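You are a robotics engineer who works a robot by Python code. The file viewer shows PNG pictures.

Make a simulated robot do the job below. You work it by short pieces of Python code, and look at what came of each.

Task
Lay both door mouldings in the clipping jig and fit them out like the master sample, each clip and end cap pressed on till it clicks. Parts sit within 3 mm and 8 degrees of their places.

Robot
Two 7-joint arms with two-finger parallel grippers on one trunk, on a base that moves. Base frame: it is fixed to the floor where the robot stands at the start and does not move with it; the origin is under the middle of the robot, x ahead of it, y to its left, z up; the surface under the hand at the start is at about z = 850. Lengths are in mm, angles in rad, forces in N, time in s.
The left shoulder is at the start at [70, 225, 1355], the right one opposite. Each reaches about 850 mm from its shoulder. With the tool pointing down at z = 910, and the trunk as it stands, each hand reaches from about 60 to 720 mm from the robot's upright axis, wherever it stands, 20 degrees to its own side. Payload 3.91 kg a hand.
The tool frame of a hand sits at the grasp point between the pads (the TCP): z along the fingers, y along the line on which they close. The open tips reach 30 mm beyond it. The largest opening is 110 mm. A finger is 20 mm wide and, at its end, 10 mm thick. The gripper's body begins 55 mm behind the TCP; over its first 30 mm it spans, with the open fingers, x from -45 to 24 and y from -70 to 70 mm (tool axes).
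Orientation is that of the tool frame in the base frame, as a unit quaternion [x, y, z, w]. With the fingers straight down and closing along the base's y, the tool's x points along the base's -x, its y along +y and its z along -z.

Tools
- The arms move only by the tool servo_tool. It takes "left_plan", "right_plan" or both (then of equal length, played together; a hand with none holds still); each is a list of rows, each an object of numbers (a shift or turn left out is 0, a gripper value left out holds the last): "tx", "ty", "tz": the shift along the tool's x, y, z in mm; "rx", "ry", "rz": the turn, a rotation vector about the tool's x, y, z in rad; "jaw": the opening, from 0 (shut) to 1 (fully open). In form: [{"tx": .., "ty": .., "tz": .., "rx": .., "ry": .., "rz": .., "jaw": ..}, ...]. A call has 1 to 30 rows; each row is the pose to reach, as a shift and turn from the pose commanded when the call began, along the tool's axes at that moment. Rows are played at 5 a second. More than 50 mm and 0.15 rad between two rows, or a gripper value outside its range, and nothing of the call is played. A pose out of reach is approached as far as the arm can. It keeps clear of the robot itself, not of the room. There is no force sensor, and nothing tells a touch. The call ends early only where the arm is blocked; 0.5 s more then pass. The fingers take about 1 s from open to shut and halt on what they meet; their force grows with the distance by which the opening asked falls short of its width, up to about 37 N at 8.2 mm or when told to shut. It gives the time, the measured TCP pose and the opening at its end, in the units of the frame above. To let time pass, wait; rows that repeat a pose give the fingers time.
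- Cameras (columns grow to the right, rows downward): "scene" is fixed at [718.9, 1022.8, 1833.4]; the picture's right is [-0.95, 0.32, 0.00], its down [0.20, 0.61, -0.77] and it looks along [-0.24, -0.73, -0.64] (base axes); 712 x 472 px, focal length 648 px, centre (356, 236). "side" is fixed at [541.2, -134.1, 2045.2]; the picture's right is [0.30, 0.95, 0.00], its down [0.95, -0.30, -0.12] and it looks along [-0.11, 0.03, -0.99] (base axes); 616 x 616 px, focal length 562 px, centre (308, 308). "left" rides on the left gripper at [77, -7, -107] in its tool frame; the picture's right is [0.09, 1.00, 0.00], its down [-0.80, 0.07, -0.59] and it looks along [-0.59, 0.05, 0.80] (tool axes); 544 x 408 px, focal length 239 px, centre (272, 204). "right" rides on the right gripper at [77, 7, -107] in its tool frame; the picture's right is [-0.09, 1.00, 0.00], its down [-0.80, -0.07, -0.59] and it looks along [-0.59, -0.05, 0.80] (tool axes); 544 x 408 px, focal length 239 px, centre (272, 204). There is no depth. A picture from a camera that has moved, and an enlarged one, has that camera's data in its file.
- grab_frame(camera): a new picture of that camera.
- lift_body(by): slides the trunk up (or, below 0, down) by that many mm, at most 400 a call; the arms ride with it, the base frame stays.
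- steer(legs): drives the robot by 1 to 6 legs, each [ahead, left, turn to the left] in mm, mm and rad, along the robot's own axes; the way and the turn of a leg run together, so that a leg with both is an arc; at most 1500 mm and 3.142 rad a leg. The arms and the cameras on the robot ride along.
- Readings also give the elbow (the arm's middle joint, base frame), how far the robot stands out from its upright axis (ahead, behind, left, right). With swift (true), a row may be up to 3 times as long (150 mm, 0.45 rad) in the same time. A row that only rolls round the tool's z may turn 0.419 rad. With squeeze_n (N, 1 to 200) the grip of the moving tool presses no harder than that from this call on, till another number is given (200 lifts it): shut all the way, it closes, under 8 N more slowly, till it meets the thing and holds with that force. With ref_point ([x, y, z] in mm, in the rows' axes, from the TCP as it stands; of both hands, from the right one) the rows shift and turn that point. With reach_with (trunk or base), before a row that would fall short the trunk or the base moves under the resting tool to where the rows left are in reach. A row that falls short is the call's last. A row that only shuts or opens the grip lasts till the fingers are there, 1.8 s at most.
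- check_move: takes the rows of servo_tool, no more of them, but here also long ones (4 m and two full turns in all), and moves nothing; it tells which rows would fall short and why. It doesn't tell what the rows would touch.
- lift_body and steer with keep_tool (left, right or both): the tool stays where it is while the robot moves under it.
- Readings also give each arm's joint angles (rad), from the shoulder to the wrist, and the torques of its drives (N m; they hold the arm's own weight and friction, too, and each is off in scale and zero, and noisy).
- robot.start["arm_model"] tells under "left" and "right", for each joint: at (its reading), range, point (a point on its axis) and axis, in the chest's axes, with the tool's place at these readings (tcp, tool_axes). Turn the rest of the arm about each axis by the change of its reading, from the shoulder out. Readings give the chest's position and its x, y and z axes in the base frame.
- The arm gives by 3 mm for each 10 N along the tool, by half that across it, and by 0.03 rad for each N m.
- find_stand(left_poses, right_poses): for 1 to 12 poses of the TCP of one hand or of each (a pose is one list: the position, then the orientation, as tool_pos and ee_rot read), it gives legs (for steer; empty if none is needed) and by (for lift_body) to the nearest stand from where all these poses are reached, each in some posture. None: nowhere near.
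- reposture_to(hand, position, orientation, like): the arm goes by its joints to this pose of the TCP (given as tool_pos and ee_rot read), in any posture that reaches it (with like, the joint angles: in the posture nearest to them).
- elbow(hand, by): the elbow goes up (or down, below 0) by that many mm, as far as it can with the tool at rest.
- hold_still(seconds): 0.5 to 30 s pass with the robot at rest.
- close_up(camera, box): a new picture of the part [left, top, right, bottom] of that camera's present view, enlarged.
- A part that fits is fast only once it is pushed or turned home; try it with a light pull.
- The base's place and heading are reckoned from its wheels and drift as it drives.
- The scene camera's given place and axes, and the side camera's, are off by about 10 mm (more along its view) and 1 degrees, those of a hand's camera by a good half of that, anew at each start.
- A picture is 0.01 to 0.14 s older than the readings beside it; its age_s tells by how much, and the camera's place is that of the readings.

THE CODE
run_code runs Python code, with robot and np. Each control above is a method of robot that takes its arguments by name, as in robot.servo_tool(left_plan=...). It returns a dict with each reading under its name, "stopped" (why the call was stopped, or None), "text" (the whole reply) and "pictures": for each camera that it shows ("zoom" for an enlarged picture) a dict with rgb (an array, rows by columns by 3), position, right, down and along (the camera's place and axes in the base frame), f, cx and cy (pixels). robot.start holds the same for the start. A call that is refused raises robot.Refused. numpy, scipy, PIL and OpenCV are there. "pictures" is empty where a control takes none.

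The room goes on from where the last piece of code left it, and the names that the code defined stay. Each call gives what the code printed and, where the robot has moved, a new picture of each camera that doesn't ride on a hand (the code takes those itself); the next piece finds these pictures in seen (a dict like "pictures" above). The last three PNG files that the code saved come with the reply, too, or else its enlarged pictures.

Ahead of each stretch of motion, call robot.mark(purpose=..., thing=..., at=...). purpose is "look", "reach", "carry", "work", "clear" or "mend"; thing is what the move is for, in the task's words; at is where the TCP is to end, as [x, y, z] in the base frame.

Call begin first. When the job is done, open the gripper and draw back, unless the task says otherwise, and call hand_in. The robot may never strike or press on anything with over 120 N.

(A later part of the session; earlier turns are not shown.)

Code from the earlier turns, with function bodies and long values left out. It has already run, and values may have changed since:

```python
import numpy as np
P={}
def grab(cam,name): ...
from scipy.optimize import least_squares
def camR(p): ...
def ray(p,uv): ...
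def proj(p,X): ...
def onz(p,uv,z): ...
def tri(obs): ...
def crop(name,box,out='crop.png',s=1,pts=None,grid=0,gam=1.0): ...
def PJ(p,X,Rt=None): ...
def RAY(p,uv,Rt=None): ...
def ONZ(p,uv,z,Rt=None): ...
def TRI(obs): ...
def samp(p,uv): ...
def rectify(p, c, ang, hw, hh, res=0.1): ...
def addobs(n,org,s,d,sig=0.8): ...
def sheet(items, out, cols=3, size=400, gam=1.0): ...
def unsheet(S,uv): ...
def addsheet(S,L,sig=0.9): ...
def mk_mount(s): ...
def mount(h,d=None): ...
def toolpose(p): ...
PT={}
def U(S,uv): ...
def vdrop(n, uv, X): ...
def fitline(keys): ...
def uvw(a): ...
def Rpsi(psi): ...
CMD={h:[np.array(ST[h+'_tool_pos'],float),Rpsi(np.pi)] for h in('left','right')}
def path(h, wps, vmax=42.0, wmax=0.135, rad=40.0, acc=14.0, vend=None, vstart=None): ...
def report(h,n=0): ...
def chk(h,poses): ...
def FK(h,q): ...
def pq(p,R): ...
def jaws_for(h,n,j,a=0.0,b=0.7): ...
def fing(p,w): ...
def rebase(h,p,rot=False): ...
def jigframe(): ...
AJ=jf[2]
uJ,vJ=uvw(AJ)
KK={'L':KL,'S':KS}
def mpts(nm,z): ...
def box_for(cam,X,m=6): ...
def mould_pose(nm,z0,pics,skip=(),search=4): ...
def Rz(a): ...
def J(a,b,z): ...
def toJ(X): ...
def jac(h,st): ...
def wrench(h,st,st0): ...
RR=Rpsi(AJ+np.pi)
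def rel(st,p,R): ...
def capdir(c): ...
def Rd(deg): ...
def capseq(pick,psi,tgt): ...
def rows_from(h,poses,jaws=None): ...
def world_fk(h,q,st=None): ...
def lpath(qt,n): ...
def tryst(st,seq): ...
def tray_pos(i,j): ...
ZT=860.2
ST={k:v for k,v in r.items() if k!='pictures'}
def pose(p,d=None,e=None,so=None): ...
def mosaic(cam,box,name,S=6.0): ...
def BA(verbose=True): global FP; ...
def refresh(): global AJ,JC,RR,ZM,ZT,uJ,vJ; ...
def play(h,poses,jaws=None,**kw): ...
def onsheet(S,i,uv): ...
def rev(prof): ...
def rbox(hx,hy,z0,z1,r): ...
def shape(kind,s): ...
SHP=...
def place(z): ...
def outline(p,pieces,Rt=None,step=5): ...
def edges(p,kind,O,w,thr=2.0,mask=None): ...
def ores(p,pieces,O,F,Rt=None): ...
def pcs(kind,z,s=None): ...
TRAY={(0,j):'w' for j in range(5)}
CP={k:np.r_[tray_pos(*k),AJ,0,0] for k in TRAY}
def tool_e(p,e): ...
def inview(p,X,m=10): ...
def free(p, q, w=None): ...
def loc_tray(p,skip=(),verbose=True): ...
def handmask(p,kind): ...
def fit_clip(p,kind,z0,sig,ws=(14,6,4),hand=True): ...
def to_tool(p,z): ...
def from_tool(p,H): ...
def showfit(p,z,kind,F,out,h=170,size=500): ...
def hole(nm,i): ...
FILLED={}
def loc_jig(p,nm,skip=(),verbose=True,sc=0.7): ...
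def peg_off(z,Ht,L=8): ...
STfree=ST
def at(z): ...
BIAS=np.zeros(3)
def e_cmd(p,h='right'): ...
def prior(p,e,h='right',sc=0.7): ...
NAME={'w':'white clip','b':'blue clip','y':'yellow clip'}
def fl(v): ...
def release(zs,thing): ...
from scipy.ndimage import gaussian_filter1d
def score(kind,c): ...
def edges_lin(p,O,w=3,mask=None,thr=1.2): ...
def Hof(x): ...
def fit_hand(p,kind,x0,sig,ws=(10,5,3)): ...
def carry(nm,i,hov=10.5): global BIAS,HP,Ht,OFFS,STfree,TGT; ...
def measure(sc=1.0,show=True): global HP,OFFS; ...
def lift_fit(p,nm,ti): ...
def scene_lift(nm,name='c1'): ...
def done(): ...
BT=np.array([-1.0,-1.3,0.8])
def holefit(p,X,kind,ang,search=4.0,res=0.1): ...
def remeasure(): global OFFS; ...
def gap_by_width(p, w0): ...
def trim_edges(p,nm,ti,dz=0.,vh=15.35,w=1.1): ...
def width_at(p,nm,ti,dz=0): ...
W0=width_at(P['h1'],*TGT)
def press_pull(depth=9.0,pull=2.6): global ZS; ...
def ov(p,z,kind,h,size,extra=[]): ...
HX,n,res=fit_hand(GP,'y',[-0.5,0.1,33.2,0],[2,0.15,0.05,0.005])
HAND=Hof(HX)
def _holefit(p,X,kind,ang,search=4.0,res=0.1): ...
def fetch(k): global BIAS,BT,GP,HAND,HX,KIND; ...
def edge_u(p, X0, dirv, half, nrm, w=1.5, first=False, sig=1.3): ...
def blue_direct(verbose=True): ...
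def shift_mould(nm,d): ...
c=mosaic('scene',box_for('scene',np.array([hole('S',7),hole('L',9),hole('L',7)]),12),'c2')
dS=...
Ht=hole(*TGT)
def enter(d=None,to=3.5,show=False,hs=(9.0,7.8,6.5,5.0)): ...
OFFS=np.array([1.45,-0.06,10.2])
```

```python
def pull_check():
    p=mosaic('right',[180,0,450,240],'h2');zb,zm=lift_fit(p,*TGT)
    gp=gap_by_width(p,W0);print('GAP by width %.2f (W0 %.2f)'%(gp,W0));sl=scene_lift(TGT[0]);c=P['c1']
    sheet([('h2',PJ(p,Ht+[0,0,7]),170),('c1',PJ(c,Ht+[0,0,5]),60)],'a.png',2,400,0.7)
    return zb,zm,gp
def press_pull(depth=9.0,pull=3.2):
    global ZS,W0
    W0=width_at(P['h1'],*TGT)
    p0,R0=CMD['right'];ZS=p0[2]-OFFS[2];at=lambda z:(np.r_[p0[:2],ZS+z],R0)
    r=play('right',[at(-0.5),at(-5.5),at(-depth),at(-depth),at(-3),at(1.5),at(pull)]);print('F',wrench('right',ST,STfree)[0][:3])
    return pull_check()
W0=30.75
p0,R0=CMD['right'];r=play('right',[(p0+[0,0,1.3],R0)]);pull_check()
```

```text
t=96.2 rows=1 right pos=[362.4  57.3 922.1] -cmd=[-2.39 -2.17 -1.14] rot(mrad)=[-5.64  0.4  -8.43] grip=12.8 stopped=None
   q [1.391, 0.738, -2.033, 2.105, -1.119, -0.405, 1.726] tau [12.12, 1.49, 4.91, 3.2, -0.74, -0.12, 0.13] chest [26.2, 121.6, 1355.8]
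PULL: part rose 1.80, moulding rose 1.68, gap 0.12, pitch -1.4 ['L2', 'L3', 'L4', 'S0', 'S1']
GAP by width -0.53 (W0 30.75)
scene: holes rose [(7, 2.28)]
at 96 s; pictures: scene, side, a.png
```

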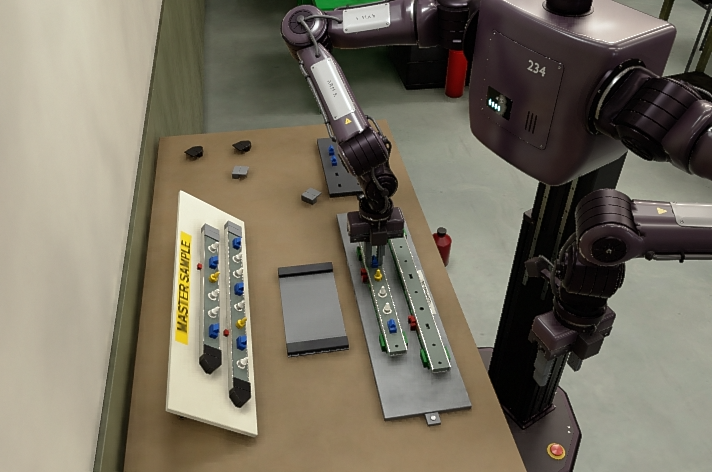

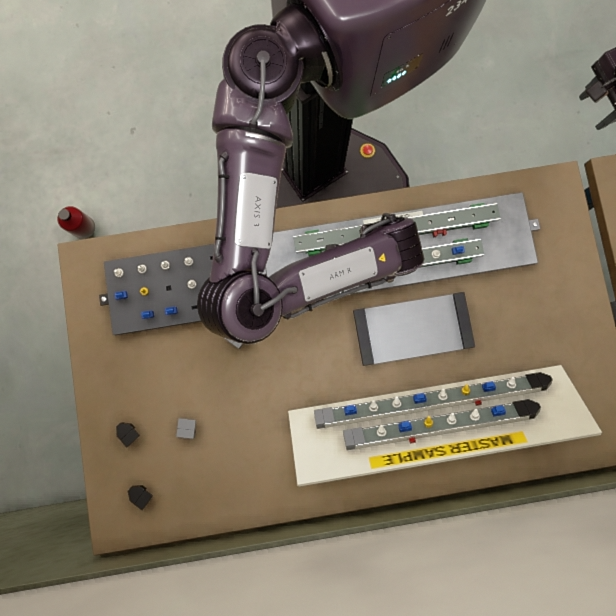

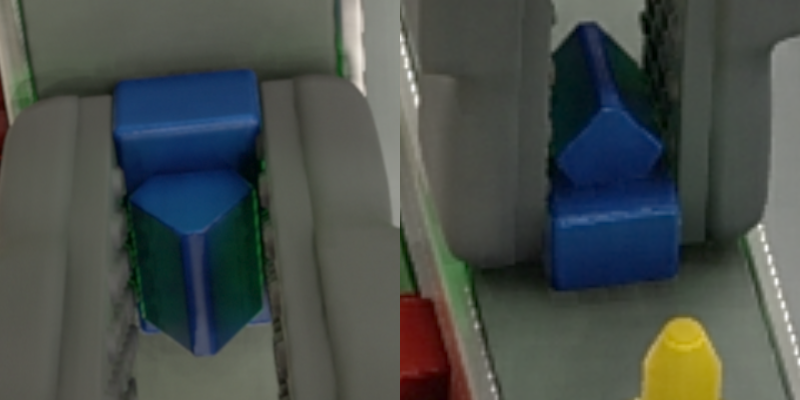

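```python
def update_moulds(which='LS'):
    Xs=np.array([hole(m,i) for m in which for i in range(len(KK[m])) if (m,i) not in FILLED])
    mosaic('side',box_for('side',Xs,8),'s4');mosaic('scene',box_for('scene',Xs,8),'c4')
    for m in which:
        A=[];b=[];used=[];c0=(hole(m,0)+hole(m,len(KK[m])-1))/2
        for n in('s4','c4'):
            for i,kd in enumerate(KK[m]):
                if (m,i) in FILLED: continue
                h=holefit(P[n],hole(m,i),kd,AJ,2)
                if h and h['rms']<0.06 and h['q']>0.45 and abs(h['dr'])<0.3 and h['n']>0.8:
                    d=h['X']-hole(m,i);s=(hole(m,i)-c0)@uJ;A+=[[1,0,0],[0,1,s/150]];b+=[d@uJ,d@vJ];used.append(n[0]+str(i))
        if not A: print(m,'no holes seen');continue
        A=np.array(A);b=np.array(b);s=least_squares(lambda x:np.r_[A@x-b,x*0.15],np.zeros(3),loss='soft_l1',f_scale=0.1);x=s.x
        for i in range(len(KK[m])):
            d=x[0]*uJ+(x[1]+x[2]*((hole(m,i)-c0)@uJ)/150)*vJ;PT[f'J{m}{i}']=PT[f'J{m}{i}']+d
            if (m,i) in FILLED: FILLED[(m,i)][:3]+=d
        e0,e1=toJ(hole(m,0)),toJ(hole(m,len(KK[m])-1))
        print(m,'shift',x,'max res %.2f'%np.abs(s.fun[:-3]).max(),len(used),'now along %.2f, ends across %.2f %.2f'%((e0[0]+e1[0])/2,e0[1]-70*(m=='S'),e1[1]-70*(m=='S')))
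BJ=np.array([-1.9,0.3,0.4])
done();fetch((1,3));update_moulds();bj=carry('S',1,hov=10.2)
```

```text
t=97.1 rows=2 right pos=[363.2  54.8 920.7] -cmd=[-1.59 -4.67  1.16] rot(mrad)=[-6.96  1.91 -7.13] grip=29.6 stopped=None
   q [1.388, 0.737, -2.035, 2.098, -1.117, -0.405, 1.721] tau [11.54, 1.4, 5.02, 3.36, 0.14, -0.07, 0.06] chest [26.8, 119.9, 1355.4]
t=101.8 rows=16 right pos=[ 282.5 -312.2  896.6] -cmd=[-5.41 -1.87  1.78] rot(mrad)=[-1.31  1.51 -7.13] grip=11.5 stopped=None
   q [1.485, 2.128, -2.306, 2.012, -0.801, -0.272, 0.178] tau [-2.68, 1.37, 3.8, 2.2, 0.11, -0.14, 0.07] chest [25.0, 117.2, 1355.7]
tray fix [(0, 2), (0, 3), (1, 1), (2, 2)] res px 0.86 e [ 1.61  0.68 -0.16] [-0.27 -0.66  1.42] true-cmd [-2.09 -0.3   1.07] [-2.7   2.84  0.15]
in hand [ 0.43  0.12 33.27] tilt -4.4 92 res 0.46 expected [ 1.03  0.15 33.27] -3.1
L shift [-0.01 -0.06  0.01] max res 0.09 20 now along -0.55, ends across -0.51 -0.50
S shift [-0.13  0.33 -0.36] max res 0.10 6 now along -0.52, ends across 0.23 0.22
t=105.4 rows=13 right pos=[357.7  13.3 930. ] -cmd=[-1.63 -2.72  0.  ] rot(mrad)=[-1.31  1.51 -7.13] grip=11.5 stopped=None
   q [1.388, 0.927, -2.039, 2.194, -1.112, -0.438, 1.611] tau [9.19, 1.92, 4.41, 3.33, 0.21, -0.21, 0.01] chest [26.3, 118.9, 1357.0]
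jig fix ['L1:0.1', 'L2:0.1', 'L3:0.2', 'S0:0.1'] ['S2'] other [0.06 0.02] e [ 0.9   2.2  -1.27] [-0.62 -0.37 -1.17] true-cmd [-0.78 -0.71  0.08] [-1.82  1.06 -2.3 ]
in hand now [ 0.12 -0.09  0.   -0.01] -6.213830234845625 50 0.33
PEG along, across, base height [-0.89  1.21  9.88] | by refit [-0.96  1.31  9.88]
at 105 s; pictures: scene, side, g.png, a.png
```

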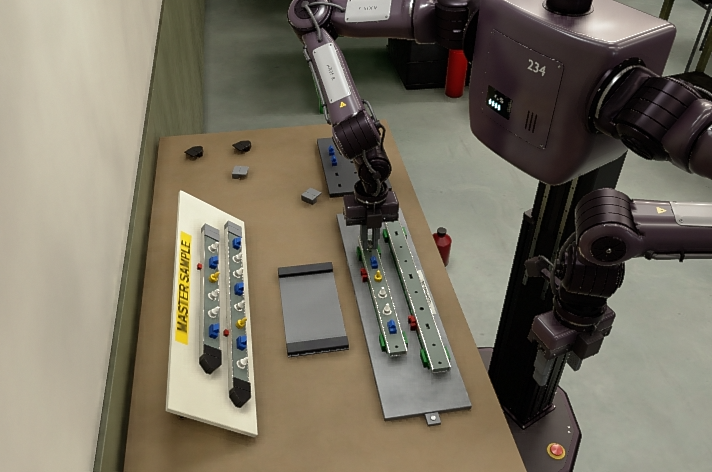

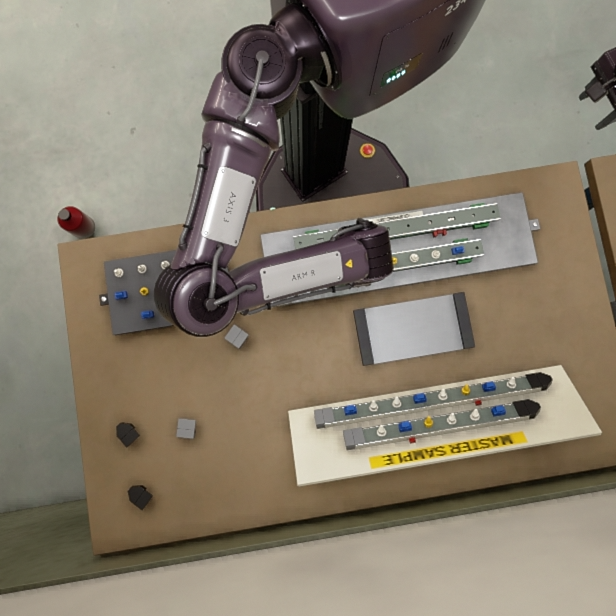

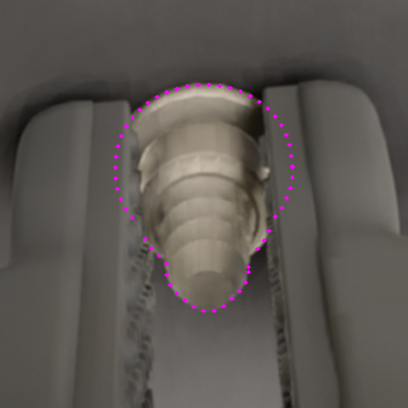

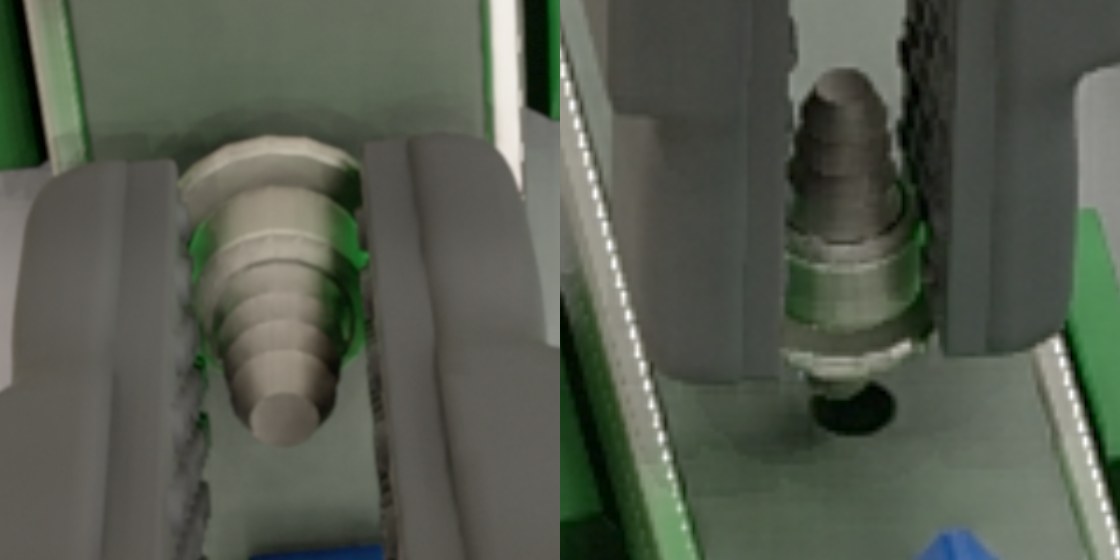

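```python
def seat(depth=9.0,pull=3.3):
    global ZS,W0
    W0=width_at(P['h1'],*TGT)
    p0,R0=CMD['right'];d=-OFFS[0]*uJ-OFFS[1]*vJ;ZS=p0[2]-OFFS[2];at=lambda z:(np.r_[p0[:2]+d[:2],ZS+z],R0)
    robot.mark(purpose='work',thing=NAME[KIND],at=fl(Ht+[0,0,33]))
    r=play('right',[at(z) for z in(OFFS[2]-1,7.3,4.5,0,-5.5,-depth,-depth,-3,1.5,pull)]);print('F',wrench('right',ST,STfree)[0][:3])
    return pull_check()
seat()
```

```text
t=107.7 rows=10 right pos=[354.9  14.1 923. ] -cmd=[-3.35 -2.97 -0.41] rot(mrad)=[-4.13  1.71 -7.13] grip=11.5 stopped=None
   q [1.377, 0.908, -2.056, 2.178, -1.089, -0.45, 1.609] tau [10.25, 1.31, 4.62, 3.8, -0.01, -0.1, 0.12] chest [25.5, 120.2, 1357.4]
F [-0.06 -2.15 -3.26]
PULL: part rose 3.41, moulding rose 3.25, gap 0.16, pitch -1.2 ['L1', 'L2', 'L3', 'S0', 'S2']
GAP by width 0.29 (W0 30.78)
scene: holes rose [(7, -0.33)]
at 108 s; pictures: scene, side, a.png
```

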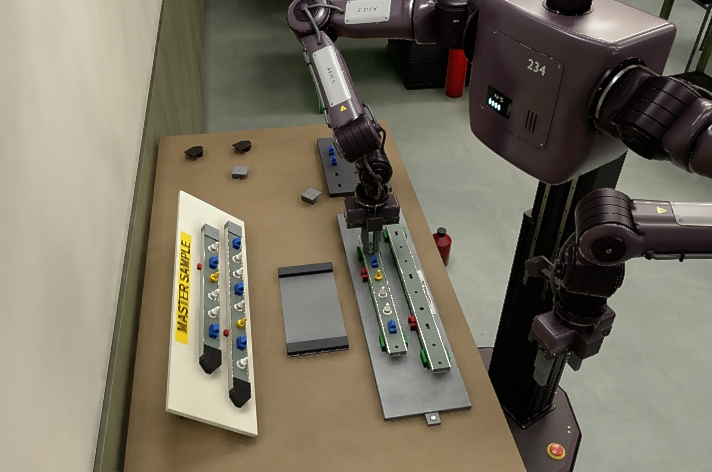

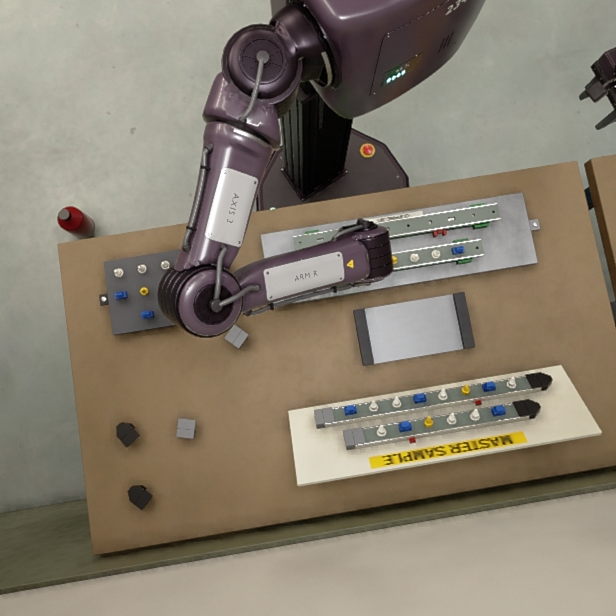

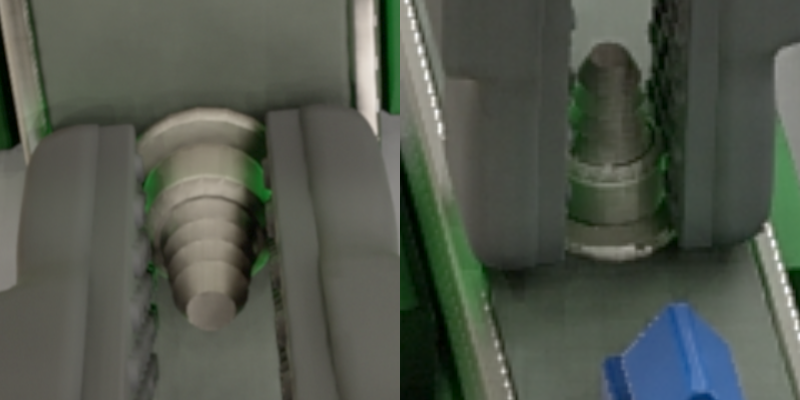

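```python
BJ=np.array([-1.1,-0.5,0.2])
done();fetch((0,3));update_moulds();bj=carry('L',8,hov=10.2)
```

```text
t=108.6 rows=2 right pos=[354.9  14.9 920.7] -cmd=[-3.35 -2.17  0.39] rot(mrad)=[-2.62  3.02 -7.13] grip=30.6 stopped=None
   q [1.372, 0.904, -2.058, 2.171, -1.084, -0.454, 1.607] tau [10.37, 1.78, 4.65, 3.35, 0.03, -0.05, 0.02] chest [25.2, 120.1, 1357.6]
t=113.0 rows=15 right pos=[ 232.2 -308.   896.7] -cmd=[-5.84 -4.02  1.74] rot(mrad)=[-5.45  3.22 -7.13] grip=11.4 stopped=None
   q [1.253, 2.166, -2.302, 2.103, -0.588, -0.278, 0.141] tau [-5.11, 4.29, 2.04, 2.71, -0.06, 0.06, 0.1] chest [23.7, 117.6, 1356.7]
tray fix [(0, 1), (0, 2)] res px 1.13 e [0.76 1.38 0.27] [ 0.72 -0.34  1.24] true-cmd [-2.74 -0.78  1.79] [-5.3   1.09 -2.11]
in hand [-1.4   0.02 34.12] tilt -3.7 91 res 0.72 expected [-0.3  -0.5  34.12] -5.4
L shift [-0.    0.01 -0.  ] max res 0.10 20 now along -0.55, ends across -0.50 -0.49
S shift [ 0.05 -0.41  0.35] max res 0.09 4 now along -0.47, ends across -0.54 0.19
Traceback (most recent call last):
  File "code80", line 3, in <module>
    done();fetch((0,3));update_moulds();bj=carry('L',8,hov=10.2)
                                           ~~~~~^^^^^^^^^^^^^^^^
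  File "code63", line 36, in carry
    r=play('right',ps);BIAS=BJ.copy();STfree=ST
  File "code49", line 17, in play
    if 'every row is in reach' not in tx: raise RuntimeError(tx)
                                          ^^^^^^^^^^^^^^^^^^^^^^
RuntimeError: right hand would fall short: row 7, 8, 9, 10, 11, 12, 13, 14, 15, 16, 17, 18, 19 (row 7: joint 3, 4 at its end (1 is at the shoulder); short by 5.0 mm and 0.0 rad; another posture of the arm reaches the last pose; with reach_with the robot looks for a place from which the rows are in reach)
at 113 s; pictures: scene, side, g.png
```

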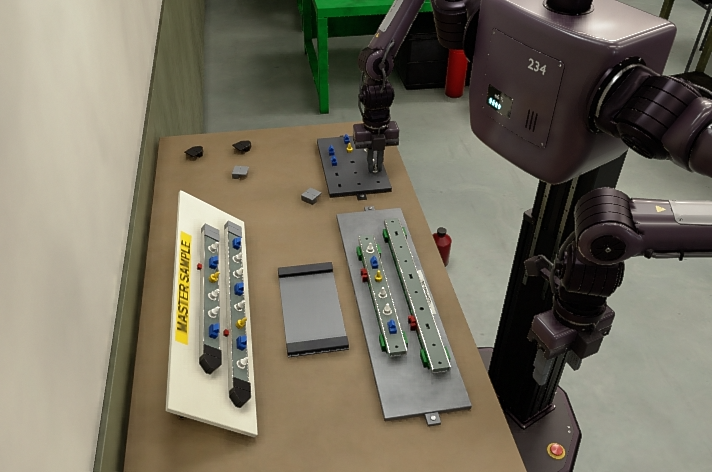

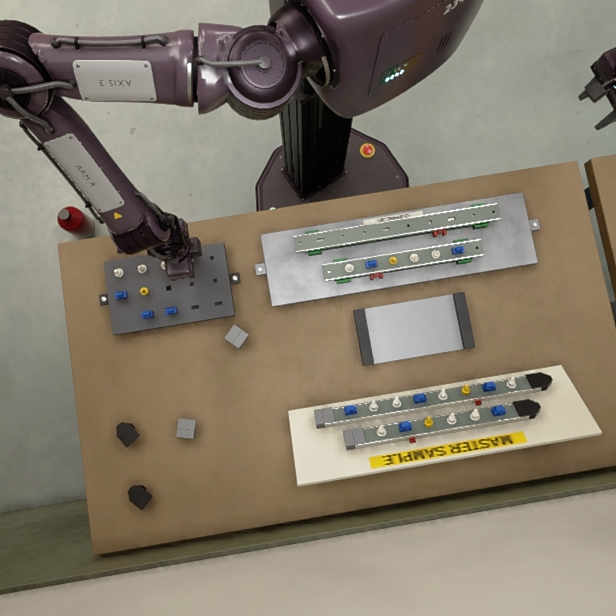

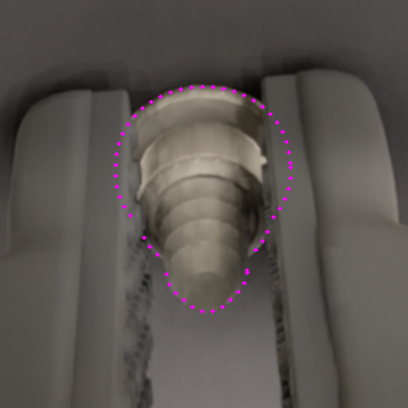

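```python
SHO=np.array([149.,-77.])
def ok_path(ps): return 'every row is in reach' in robot.check_move(right_plan=rows_from('right',ps))['text']
def route(w1,w2,last,**kw):
    a,b=w1[0][:2],w2[0][:2];d=(b-a)/np.linalg.norm(b-a);s=(SHO-a)@d;foot=a+s*d;dist=np.linalg.norm(foot-SHO);n=(foot-SHO)/dist
    inside=40<s<np.linalg.norm(b-a)-40
    for want in(160,180,205):
        mid=[]
        if inside and dist<want-5: mid=[(np.r_[SHO+n*want,(w1[0][2]+w2[0][2])/2],None,130)]
        ps=path('right',[w1]+mid+[w2]+last,**kw)
        if ok_path(ps): return ps
        if not inside: break
    return ps
def carry(nm,i,hov=10.2):
    global Ht,TGT,BIAS,HP,OFFS,STfree
    TGT=(nm,i);Ht=hole(nm,i);assert KK[nm][i]==KIND
    g=CMD['right'][0].copy();T=Ht-RR@HAND[1]+[0,0,hov]-BJ
    ps=route((np.r_[g[:2],962],None,40),(np.r_[T[:2],958],RR,20),[(T,RR)],vmax=46,acc=11)
    robot.mark(purpose='carry',thing=NAME[KIND],at=fl(Ht+[0,0,33]))
    r=play('right',ps);BIAS=BJ.copy();STfree=ST
    return measure()
def fetch(k):
    global BIAS,HAND,KIND,GP,HX,BT
    KIND=TRAY[k];p0=CMD['right'][0].copy()
    g=np.r_[CP[k][:2],ZT+(3.4 if KIND=='w' else 2.9)+30.1]-BT
    ps=route((np.r_[p0[:2],966],None,15),(np.r_[g[:2],960],RR,34),[(g,RR)],vmax=46,acc=12)
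    robot.mark(purpose='reach',thing=NAME[KIND],at=fl(g))
    r=play('right',ps+[ps[-1]],[None]*len(ps)+[0]);BIAS=BT.copy()
    GP=p=mosaic('right',[180,0,450,240],'g1');Rt,t=loc_tray(p,skip=[k])
    H=to_tool(p,CP[k]);t0=-H[0][0,2]
    HX,n,res=fit_hand(p,KIND,[H[1][0],0.1,H[1][2],t0],[2,0.15,0.05,0.005]);HAND=Hof(HX)
    print('in hand',HX[:3],'tilt %.1f'%(HX[3]*1000),n,'res %.2f'%res,'expected',H[1],'%.1f'%(t0*1000))
    c=PJ(p,HAND[1]-[0,0,8],mount('right'));crop(p,[c[0]-170,c[1]-170,c[0]+170,c[1]+170],'g.png',1.0,pts=outline(p,[X@HAND[0].T+HAND[1] for X in shape(KIND,SHP[KIND])],mount('right'),step=9)[:,4:6],gam=0.75)
    del TRAY[k];BT=0.4*BT+0.6*(t-CMD['right'][0])
    lo,hi={'w':(10.5,13.5),'b':(11.5,14.5),'y':(13.5,16.5)}[KIND]
    assert lo<ST['right_grip_width']<hi and res<1.5 and abs(HX[0])<4,'grip looks wrong'
bj=carry('L',8)
```

```text
t=117.9 rows=19 right pos=[327.  299.6 932.8] -cmd=[-0.24 -2.51  1.77] rot(mrad)=[ 3.02  2.62 -9.95] grip=11.4 stopped=None
   q [1.384, -0.096, -1.929, 1.515, -1.216, -0.168, 2.035] tau [12.78, -0.84, 6.2, 2.1, 0.17, -0.21, 0.11] chest [26.9, 121.2, 1359.3]
jig fix ['L7:0.1', 'L9:0.0'] [] other [ 0. -0.] e [ 1.09  0.81 -0.4 ] [-0.17 -0.58  0.12] true-cmd [-0.67 -0.05  0.24] [ 1.29  1.08 -1.37]
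in hand now [ 0.14  0.05 -0.    0.  ] 4.06293276887295 49 0.26
PEG along, across, base height [ 0.59  0.31 10.25] | by refit [ 0.42  0.26 10.25]
at 118 s; pictures: scene, side, a.png
```

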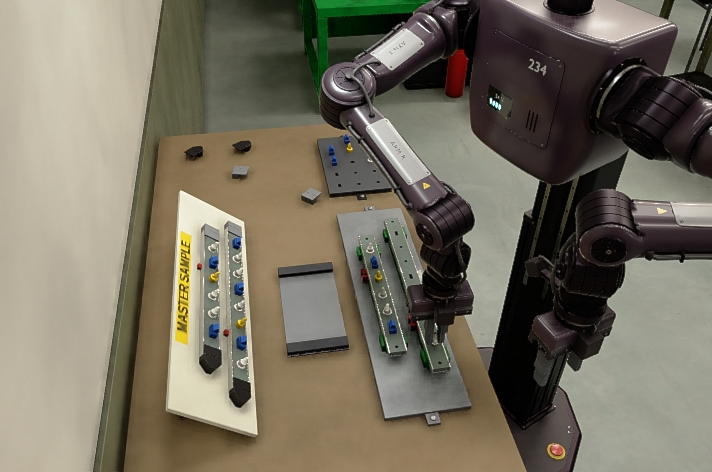

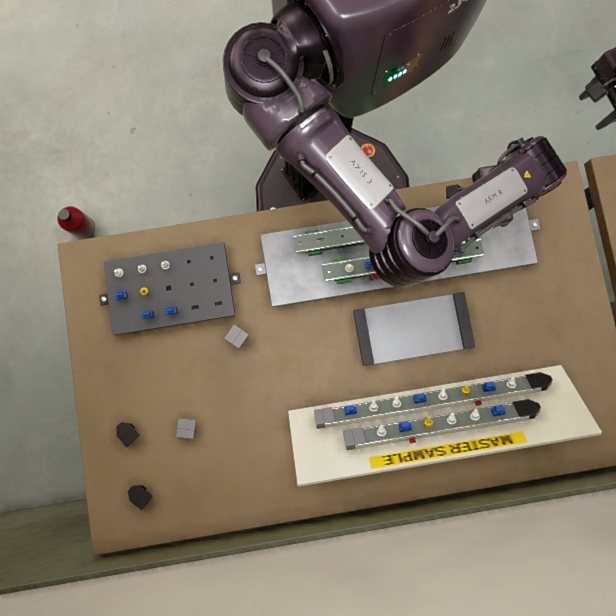

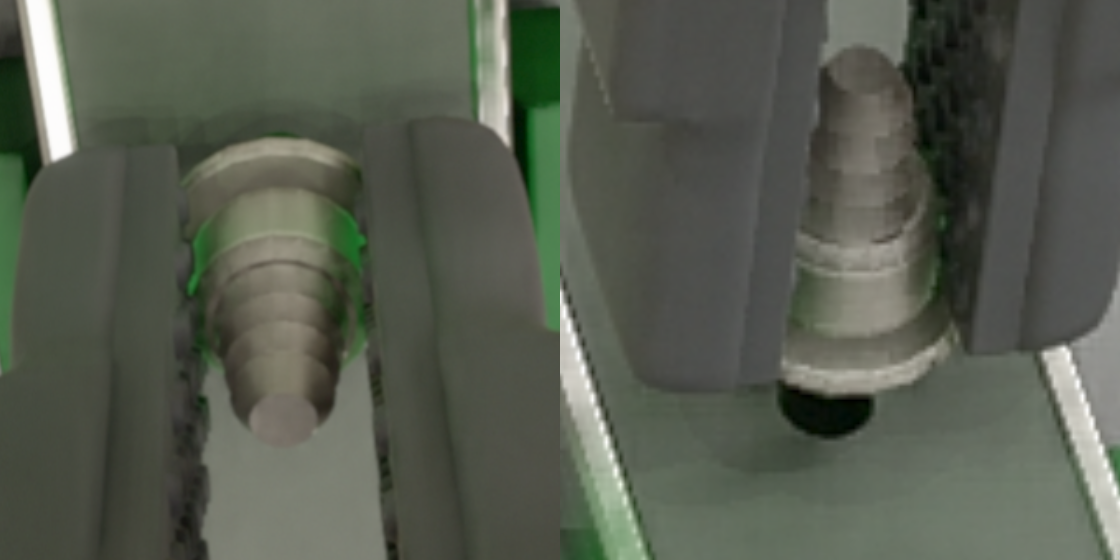

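```python
_mos2=mosaic
def mosaic(cam,box,name,S=6.0):
    if cam=='right' and list(box)==[180,0,450,240] and name[0]=='h' and TGT[0]=='L': box=[90,0,360,240]
    return _mos2(cam,box,name,S)
bj=measure(show=False)
seat(pull=3.0)
```

```text
jig fix ['L7:0.2', 'L9:0.3', 'S7:0.6'] ['S5', 'S6'] other [ 0.   -0.05] e [ 1.07  0.87 -0.22] [-0.84 -0.52 -0.33] true-cmd [-0.67 -0.06  0.37] [ 0.62  1.13 -1.82]
in hand now [ 0.16 -0.02 -0.    0.01] 10.004833662416864 51 0.28
PEG along, across, base height [ 0.55  0.32 10.38] | by refit [ 0.31  0.34 10.38]
t=120.3 rows=10 right pos=[325.8 301.2 925. ] -cmd=[-1.05 -0.42  1.34] rot(mrad)=[ 4.33  1.11 -9.95] grip=11.4 stopped=None
   q [1.393, -0.101, -1.953, 1.517, -1.192, -0.161, 2.042] tau [14.14, -1.43, 6.74, 2.17, -0.21, 0.1, 0.13] chest [24.9, 122.2, 1355.5]
F [-0.47 -1.37 -3.48]
PULL: part rose 2.47, moulding rose 3.03, gap -0.56, pitch 12.4 ['L7', 'L9', 'S7', 'S5', 'S6']
GAP by width 0.29 (W0 30.84)
scene: holes rose [(0, 0.07), (1, 0.36), (2, 0.78), (3, 1.18), (4, 1.46), (9, 3.3)]
at 120 s; pictures: scene, side, a.png
```

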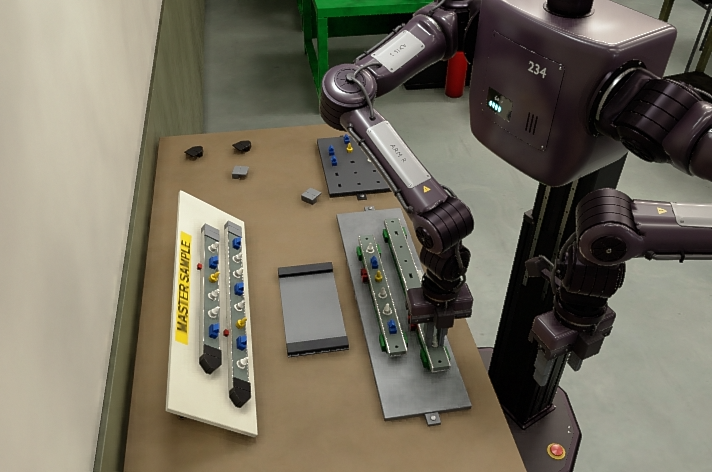

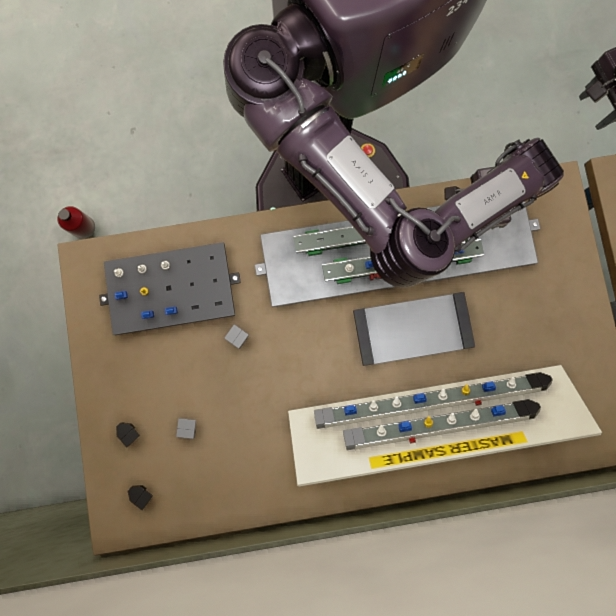

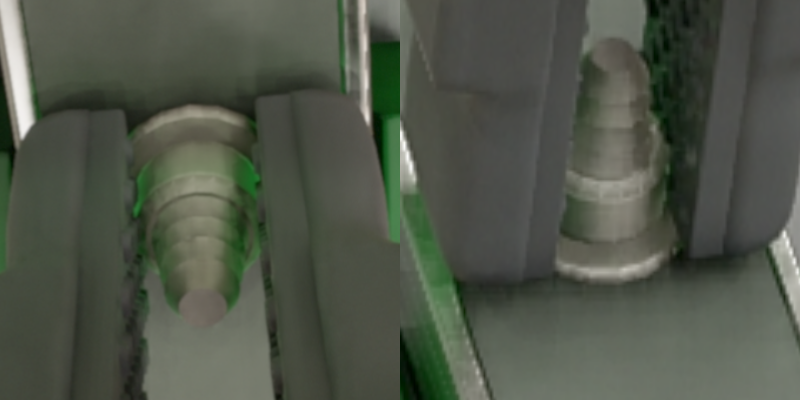

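```python
BJ=np.array([-0.8,-0.3,0.3])
done();fetch((2,2));update_moulds('L');bj=carry('L',7,hov=9.8)
print(blue_direct())
```

```text
t=121.1 rows=2 right pos=[327.  297.7 922.6] -cmd=[ 0.15 -3.92  1.74] rot(mrad)=[-2.42  5.84 -8.43] grip=30.6 stopped=None
   q [1.389, -0.108, -1.957, 1.501, -1.196, -0.154, 2.037] tau [13.7, -1.38, 6.56, 1.34, 0.06, -0.01, 0.02] chest [26.4, 122.5, 1354.6]
t=127.2 rows=22 right pos=[ 325.2 -371.8  896.2] -cmd=[-5.27 -4.41  2.11] rot(mrad)=[-3.93  4.53 -8.43] grip=12.7 stopped=None
   q [1.478, 2.007, -2.243, 1.789, -0.824, -0.115, 0.147] tau [-2.13, 2.1, 4.12, 2.36, -0.02, 0.49, 0.01] chest [24.7, 117.7, 1358.0]
tray fix [(0, 1), (0, 2), (1, 1), (2, 1)] res px 0.92 e [ 0.3   0.78 -0.19] [ 2.13 -5.17 -0.4 ] true-cmd [-1.9  -1.46  1.74] [-4.02 -1.08 -2.  ]
in hand [-1.52  0.15 33.21] tilt -16.7 78 res 0.41 expected [-0.73  0.78 33.2 ] -3.8
L shift [-0.03  0.05 -0.05] max res 0.08 18 now along -0.59, ends across -0.38 -0.50
t=132.3 rows=20 right pos=[322.1 253.5 931.5] -cmd=[ 1.62 -1.62  1.88] rot(mrad)=[ 0.    0.   -7.13] grip=12.7 stopped=None
   q [1.435, 0.019, -1.983, 1.716, -1.176, -0.194, 2.107] tau [13.43, -0.01, 6.08, 1.71, 0.13, -0.15, 0.06] chest [24.8, 121.5, 1354.9]
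jig fix ['L5:0.4', 'L6:0.7', 'S7:0.2'] ['L8', 'S4', 'S5', 'S6'] other [ 0.02 -0.1 ] e [ 1.29  1.36 -0.53] [ 0.41 -0.3  -0.24] true-cmd [-0.48  0.32  1.55] [-0.81  2.12 -1.92]
in hand now [-0.3  -0.01  0.   -0.02] -22.461202224515837 72 0.83
PEG along, across, base height [ 0.75  0.15 11.05] | by refit [ 1.23  0.16 11.05]
slot ends -0.26 (561) 0.04 (70) clip edges 0.26 -0.06 -> along 1.03 height 11.51 (hand alone 1.27)
[ 1.03  0.15 11.51]
at 132 s; pictures: scene, side, g.png, a.png
```

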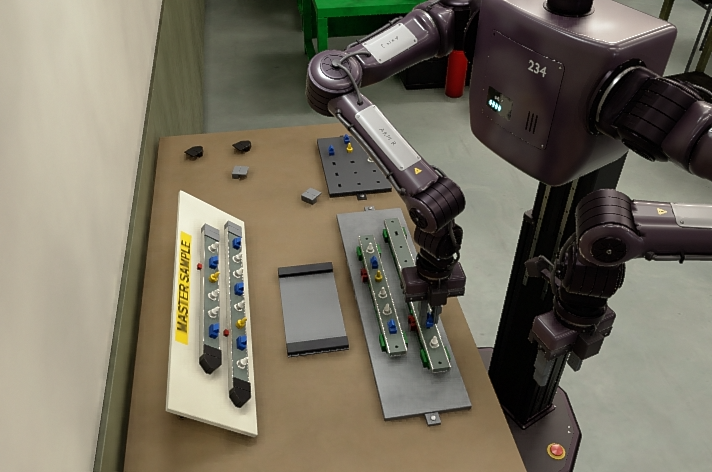

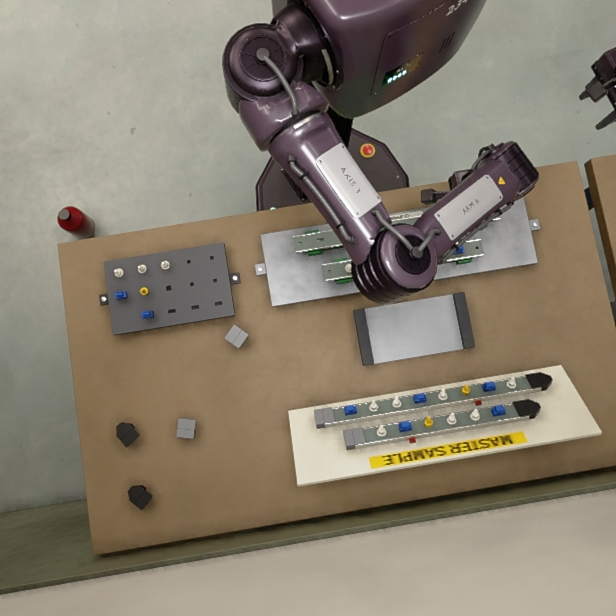

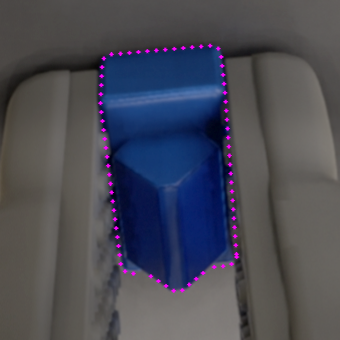

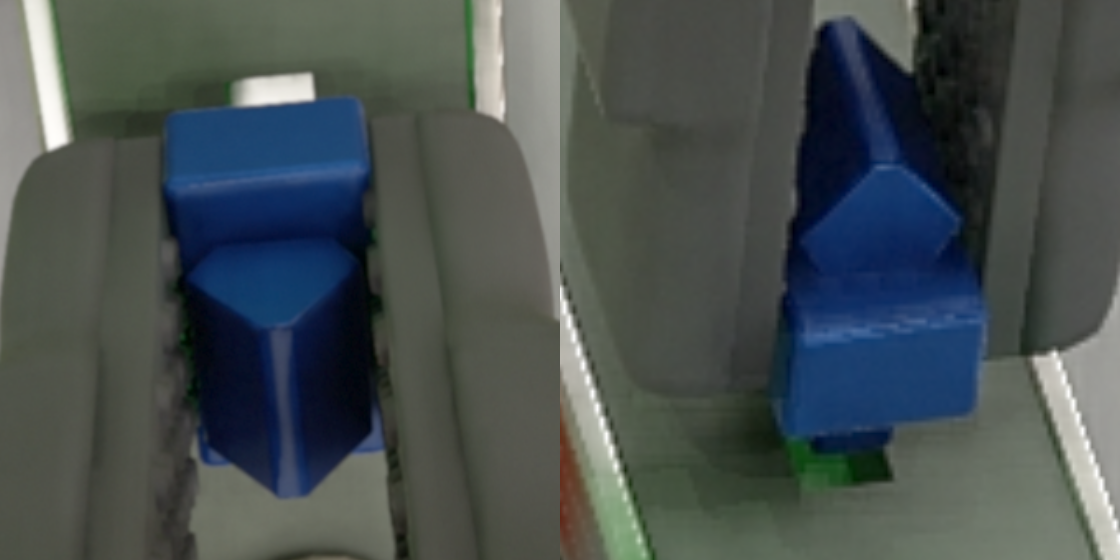

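```python
OFFS=np.array([0.92,0.15,11.1])
enter(to=5.0,hs=(10,8.6,7.3,6.2))
if OFFS[2]<6.3: press_pull(pull=3.0)
else: measure(sc=2.5);print(blue_direct())
```

```text
t=133.6 rows=5 right pos=[320.3 252.5 924.4] -cmd=[ 0.1  -1.73  0.88] rot(mrad)=[ 0.    0.   -7.13] grip=12.7 stopped=None
   q [1.421, 0.019, -1.995, 1.705, -1.162, -0.206, 2.096] tau [12.26, 0.32, 5.22, 1.93, -0.18, -0.03, 0.09] chest [24.8, 121.9, 1354.9]
F [1.12 1.15 1.73]
jig fix ['L5:0.4', 'L6:0.6', 'S7:0.5'] ['S4', 'S5', 'S6'] other [ 0.05 -0.04] e [ 2.56  1.04 -0.92] [ 0.06  0.52 -0.12] true-cmd [-0.24  0.25  0.73] [ 1.56  3.01 -1.7 ]
in hand now [ 0.05  0.    0.   -0.  ] -2.9122997336314578 77 0.50
PEG along, across, base height [-0.11  0.2   4.13] | by refit [-0.14  0.2   4.12]
t=135.3 rows=7 right pos=[319.6 251.3 922. ] -cmd=[-0.6  -2.93 -0.39] rot(mrad)=[ 6.04  5.25 -7.13] grip=12.7 stopped=None
   q [1.414, 0.023, -1.993, 1.703, -1.159, -0.213, 2.091] tau [13.67, -0.01, 6.28, 2.26, -0.31, -0.03, 0.02] chest [25.0, 121.9, 1354.7]
F [ 1.16  1.22 -2.99]
PULL: part rose 1.99, moulding rose 1.47, gap 0.52, pitch -0.1 ['L6', 'S7', 'S4', 'S5', 'S6']
GAP by width 0.10 (W0 30.81)
scene: holes rose [(0, 0.05), (1, 0.33), (2, 0.59), (3, 0.89), (9, 2.72)]
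at 135 s; pictures: scene, side, a.png
```

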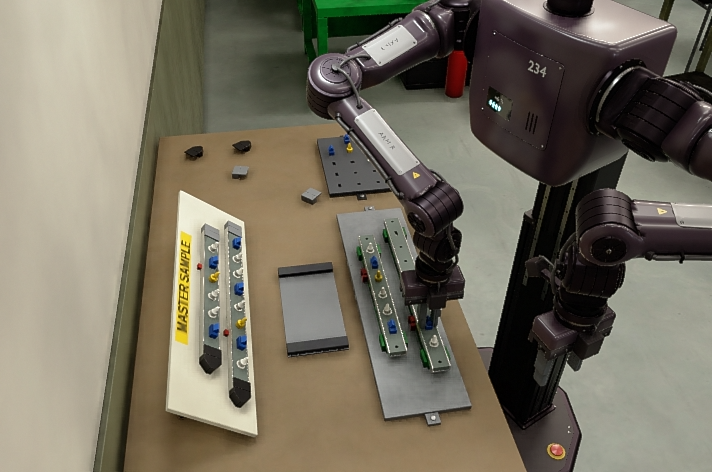

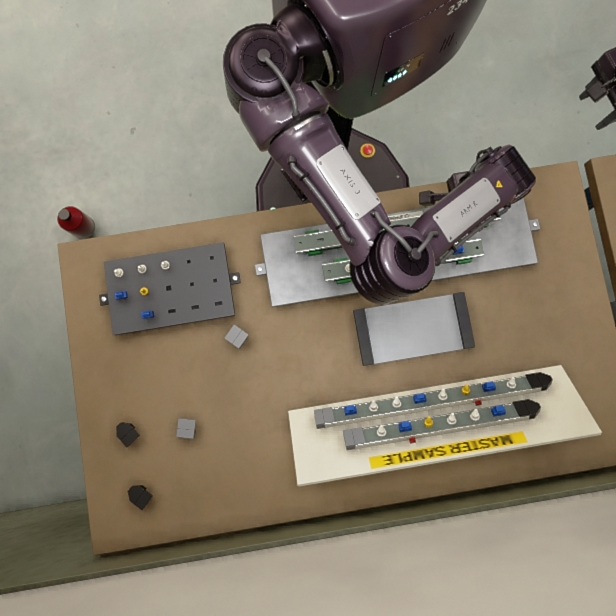

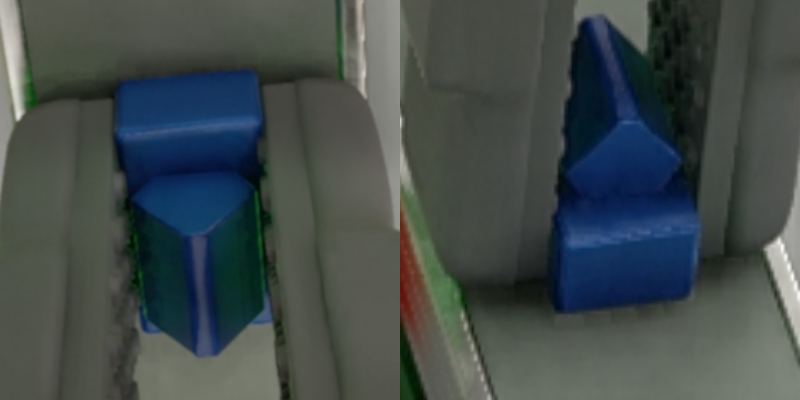

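```python
BJ=np.array([-0.6,0.1,0.7])
done();fetch((1,1));update_moulds('L');bj=carry('L',6,hov=10.2)
```

```text
t=136.4 rows=2 right pos=[321.2 251.5 920.5] -cmd=[ 1.   -2.73  0.91] rot(mrad)=[-1.31  1.51 -9.95] grip=29.7 stopped=None
   q [1.41, 0.016, -1.998, 1.693, -1.162, -0.213, 2.089] tau [13.07, -0.89, 6.32, 1.76, 0.05, -0.06, 0.07] chest [24.9, 121.5, 1354.9]
t=142.3 rows=22 right pos=[ 267.6 -412.6  894.8] -cmd=[-6.15 -2.76  0.83] rot(mrad)=[-1.31  1.51 -9.95] grip=14.6 stopped=None
   q [1.426, 2.154, -2.25, 1.752, -0.768, -0.052, -0.031] tau [-4.36, 2.68, 3.86, 2.03, 0.01, 0.51, 0.08] chest [23.5, 117.0, 1356.4]
tray fix [(0, 0), (0, 1), (0, 2), (1, 0), (2, 1)] res px 0.67 e [ 0.58  2.12 -0.52] [-6.25 -3.32  1.28] true-cmd [-2.12 -0.44  1.2 ] [-8.15 -0.21 -1.1 ]
in hand [-0.27  0.05 32.55] tilt 3.5 113 res 0.53 expected [ 0.47 -0.02 32.55] -8.0
L shift [ 0.    0.57 -0.06] max res 0.08 16 now along -0.59, ends across 0.27 -0.01
t=147.3 rows=20 right pos=[313.2 206.9 930.2] -cmd=[-1.14 -2.24  1.24] rot(mrad)=[ 0.2   2.82 -7.13] grip=14.6 stopped=None
   q [1.381, 0.168, -1.962, 1.864, -1.213, -0.3, 2.1] tau [12.73, 0.01, 5.86, 2.48, 0.13, -0.14, 0.09] chest [26.4, 121.2, 1357.0]
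jig fix ['L5:0.1'] ['L7', 'S3', 'S4', 'S5', 'S6'] other [-0.06  0.04] e [ 0.38  1.11 -0.53] [0.17 0.13 0.71] true-cmd [-0.96  0.48  0.56] [-0.19  1.72 -1.43]
in hand now [0.23 0.05 0.01 0.01] 8.995850371481039 97 0.39
PEG along, across, base height [ 0.28 -0.48 10.06] | by refit [-0.01 -0.53 10.05]
at 147 s; pictures: scene, side, g.png, a.png
```

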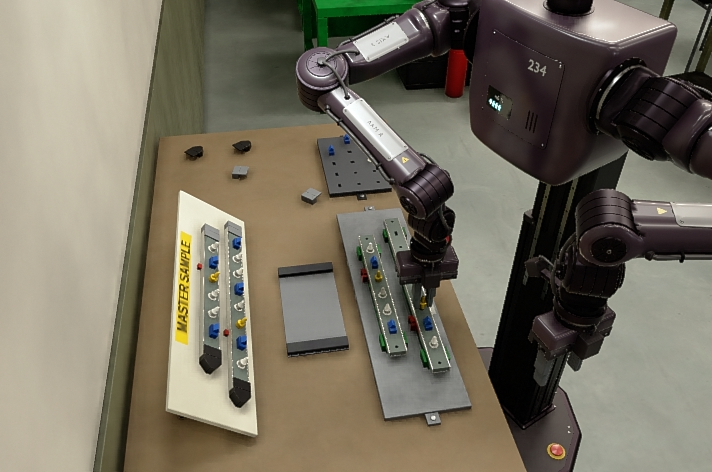

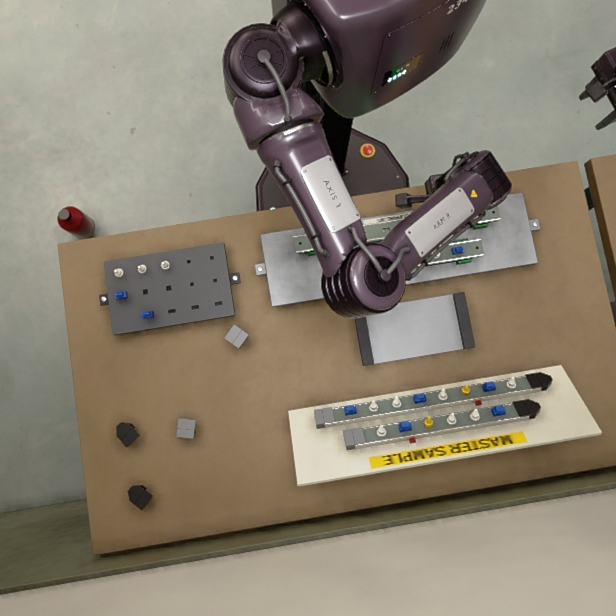

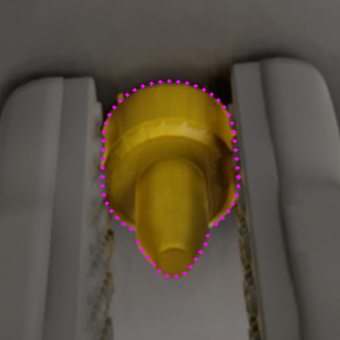

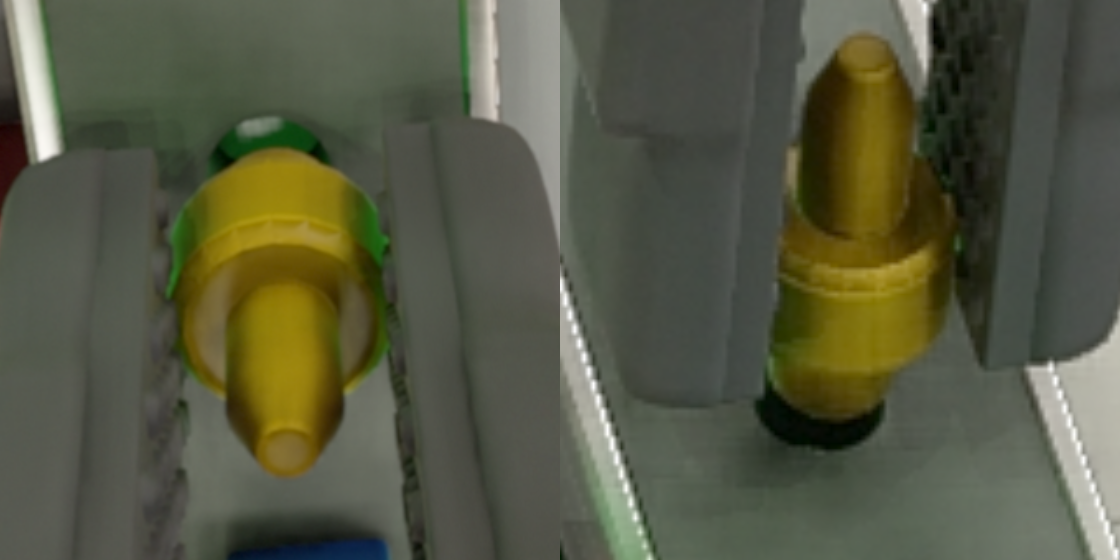

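```python
OFFS[0]=0.15
seat(pull=2.8)
```

```text
t=149.8 rows=10 right pos=[313.9 207.5 921.4] -cmd=[-0.89 -1.43 -0.3 ] rot(mrad)=[ 4.33  1.11 -7.13] grip=14.6 stopped=None
   q [1.361, 0.169, -1.972, 1.847, -1.197, -0.318, 2.079] tau [13.37, -0.15, 6.58, 3.0, 0.0, -0.09, 0.02] chest [26.5, 121.5, 1356.9]
F [ 0.46  0.52 -3.62]
PULL: part rose 1.19, moulding rose 1.81, gap -0.62, pitch 5.2 ['L5', 'L7', 'S3', 'S4', 'S5', 'S6']
GAP by width -0.05 (W0 30.71)
scene: holes rose [(0, 0.03), (1, 0.33), (2, 0.62), (9, 2.78)]
at 150 s; pictures: scene, side, a.png
```

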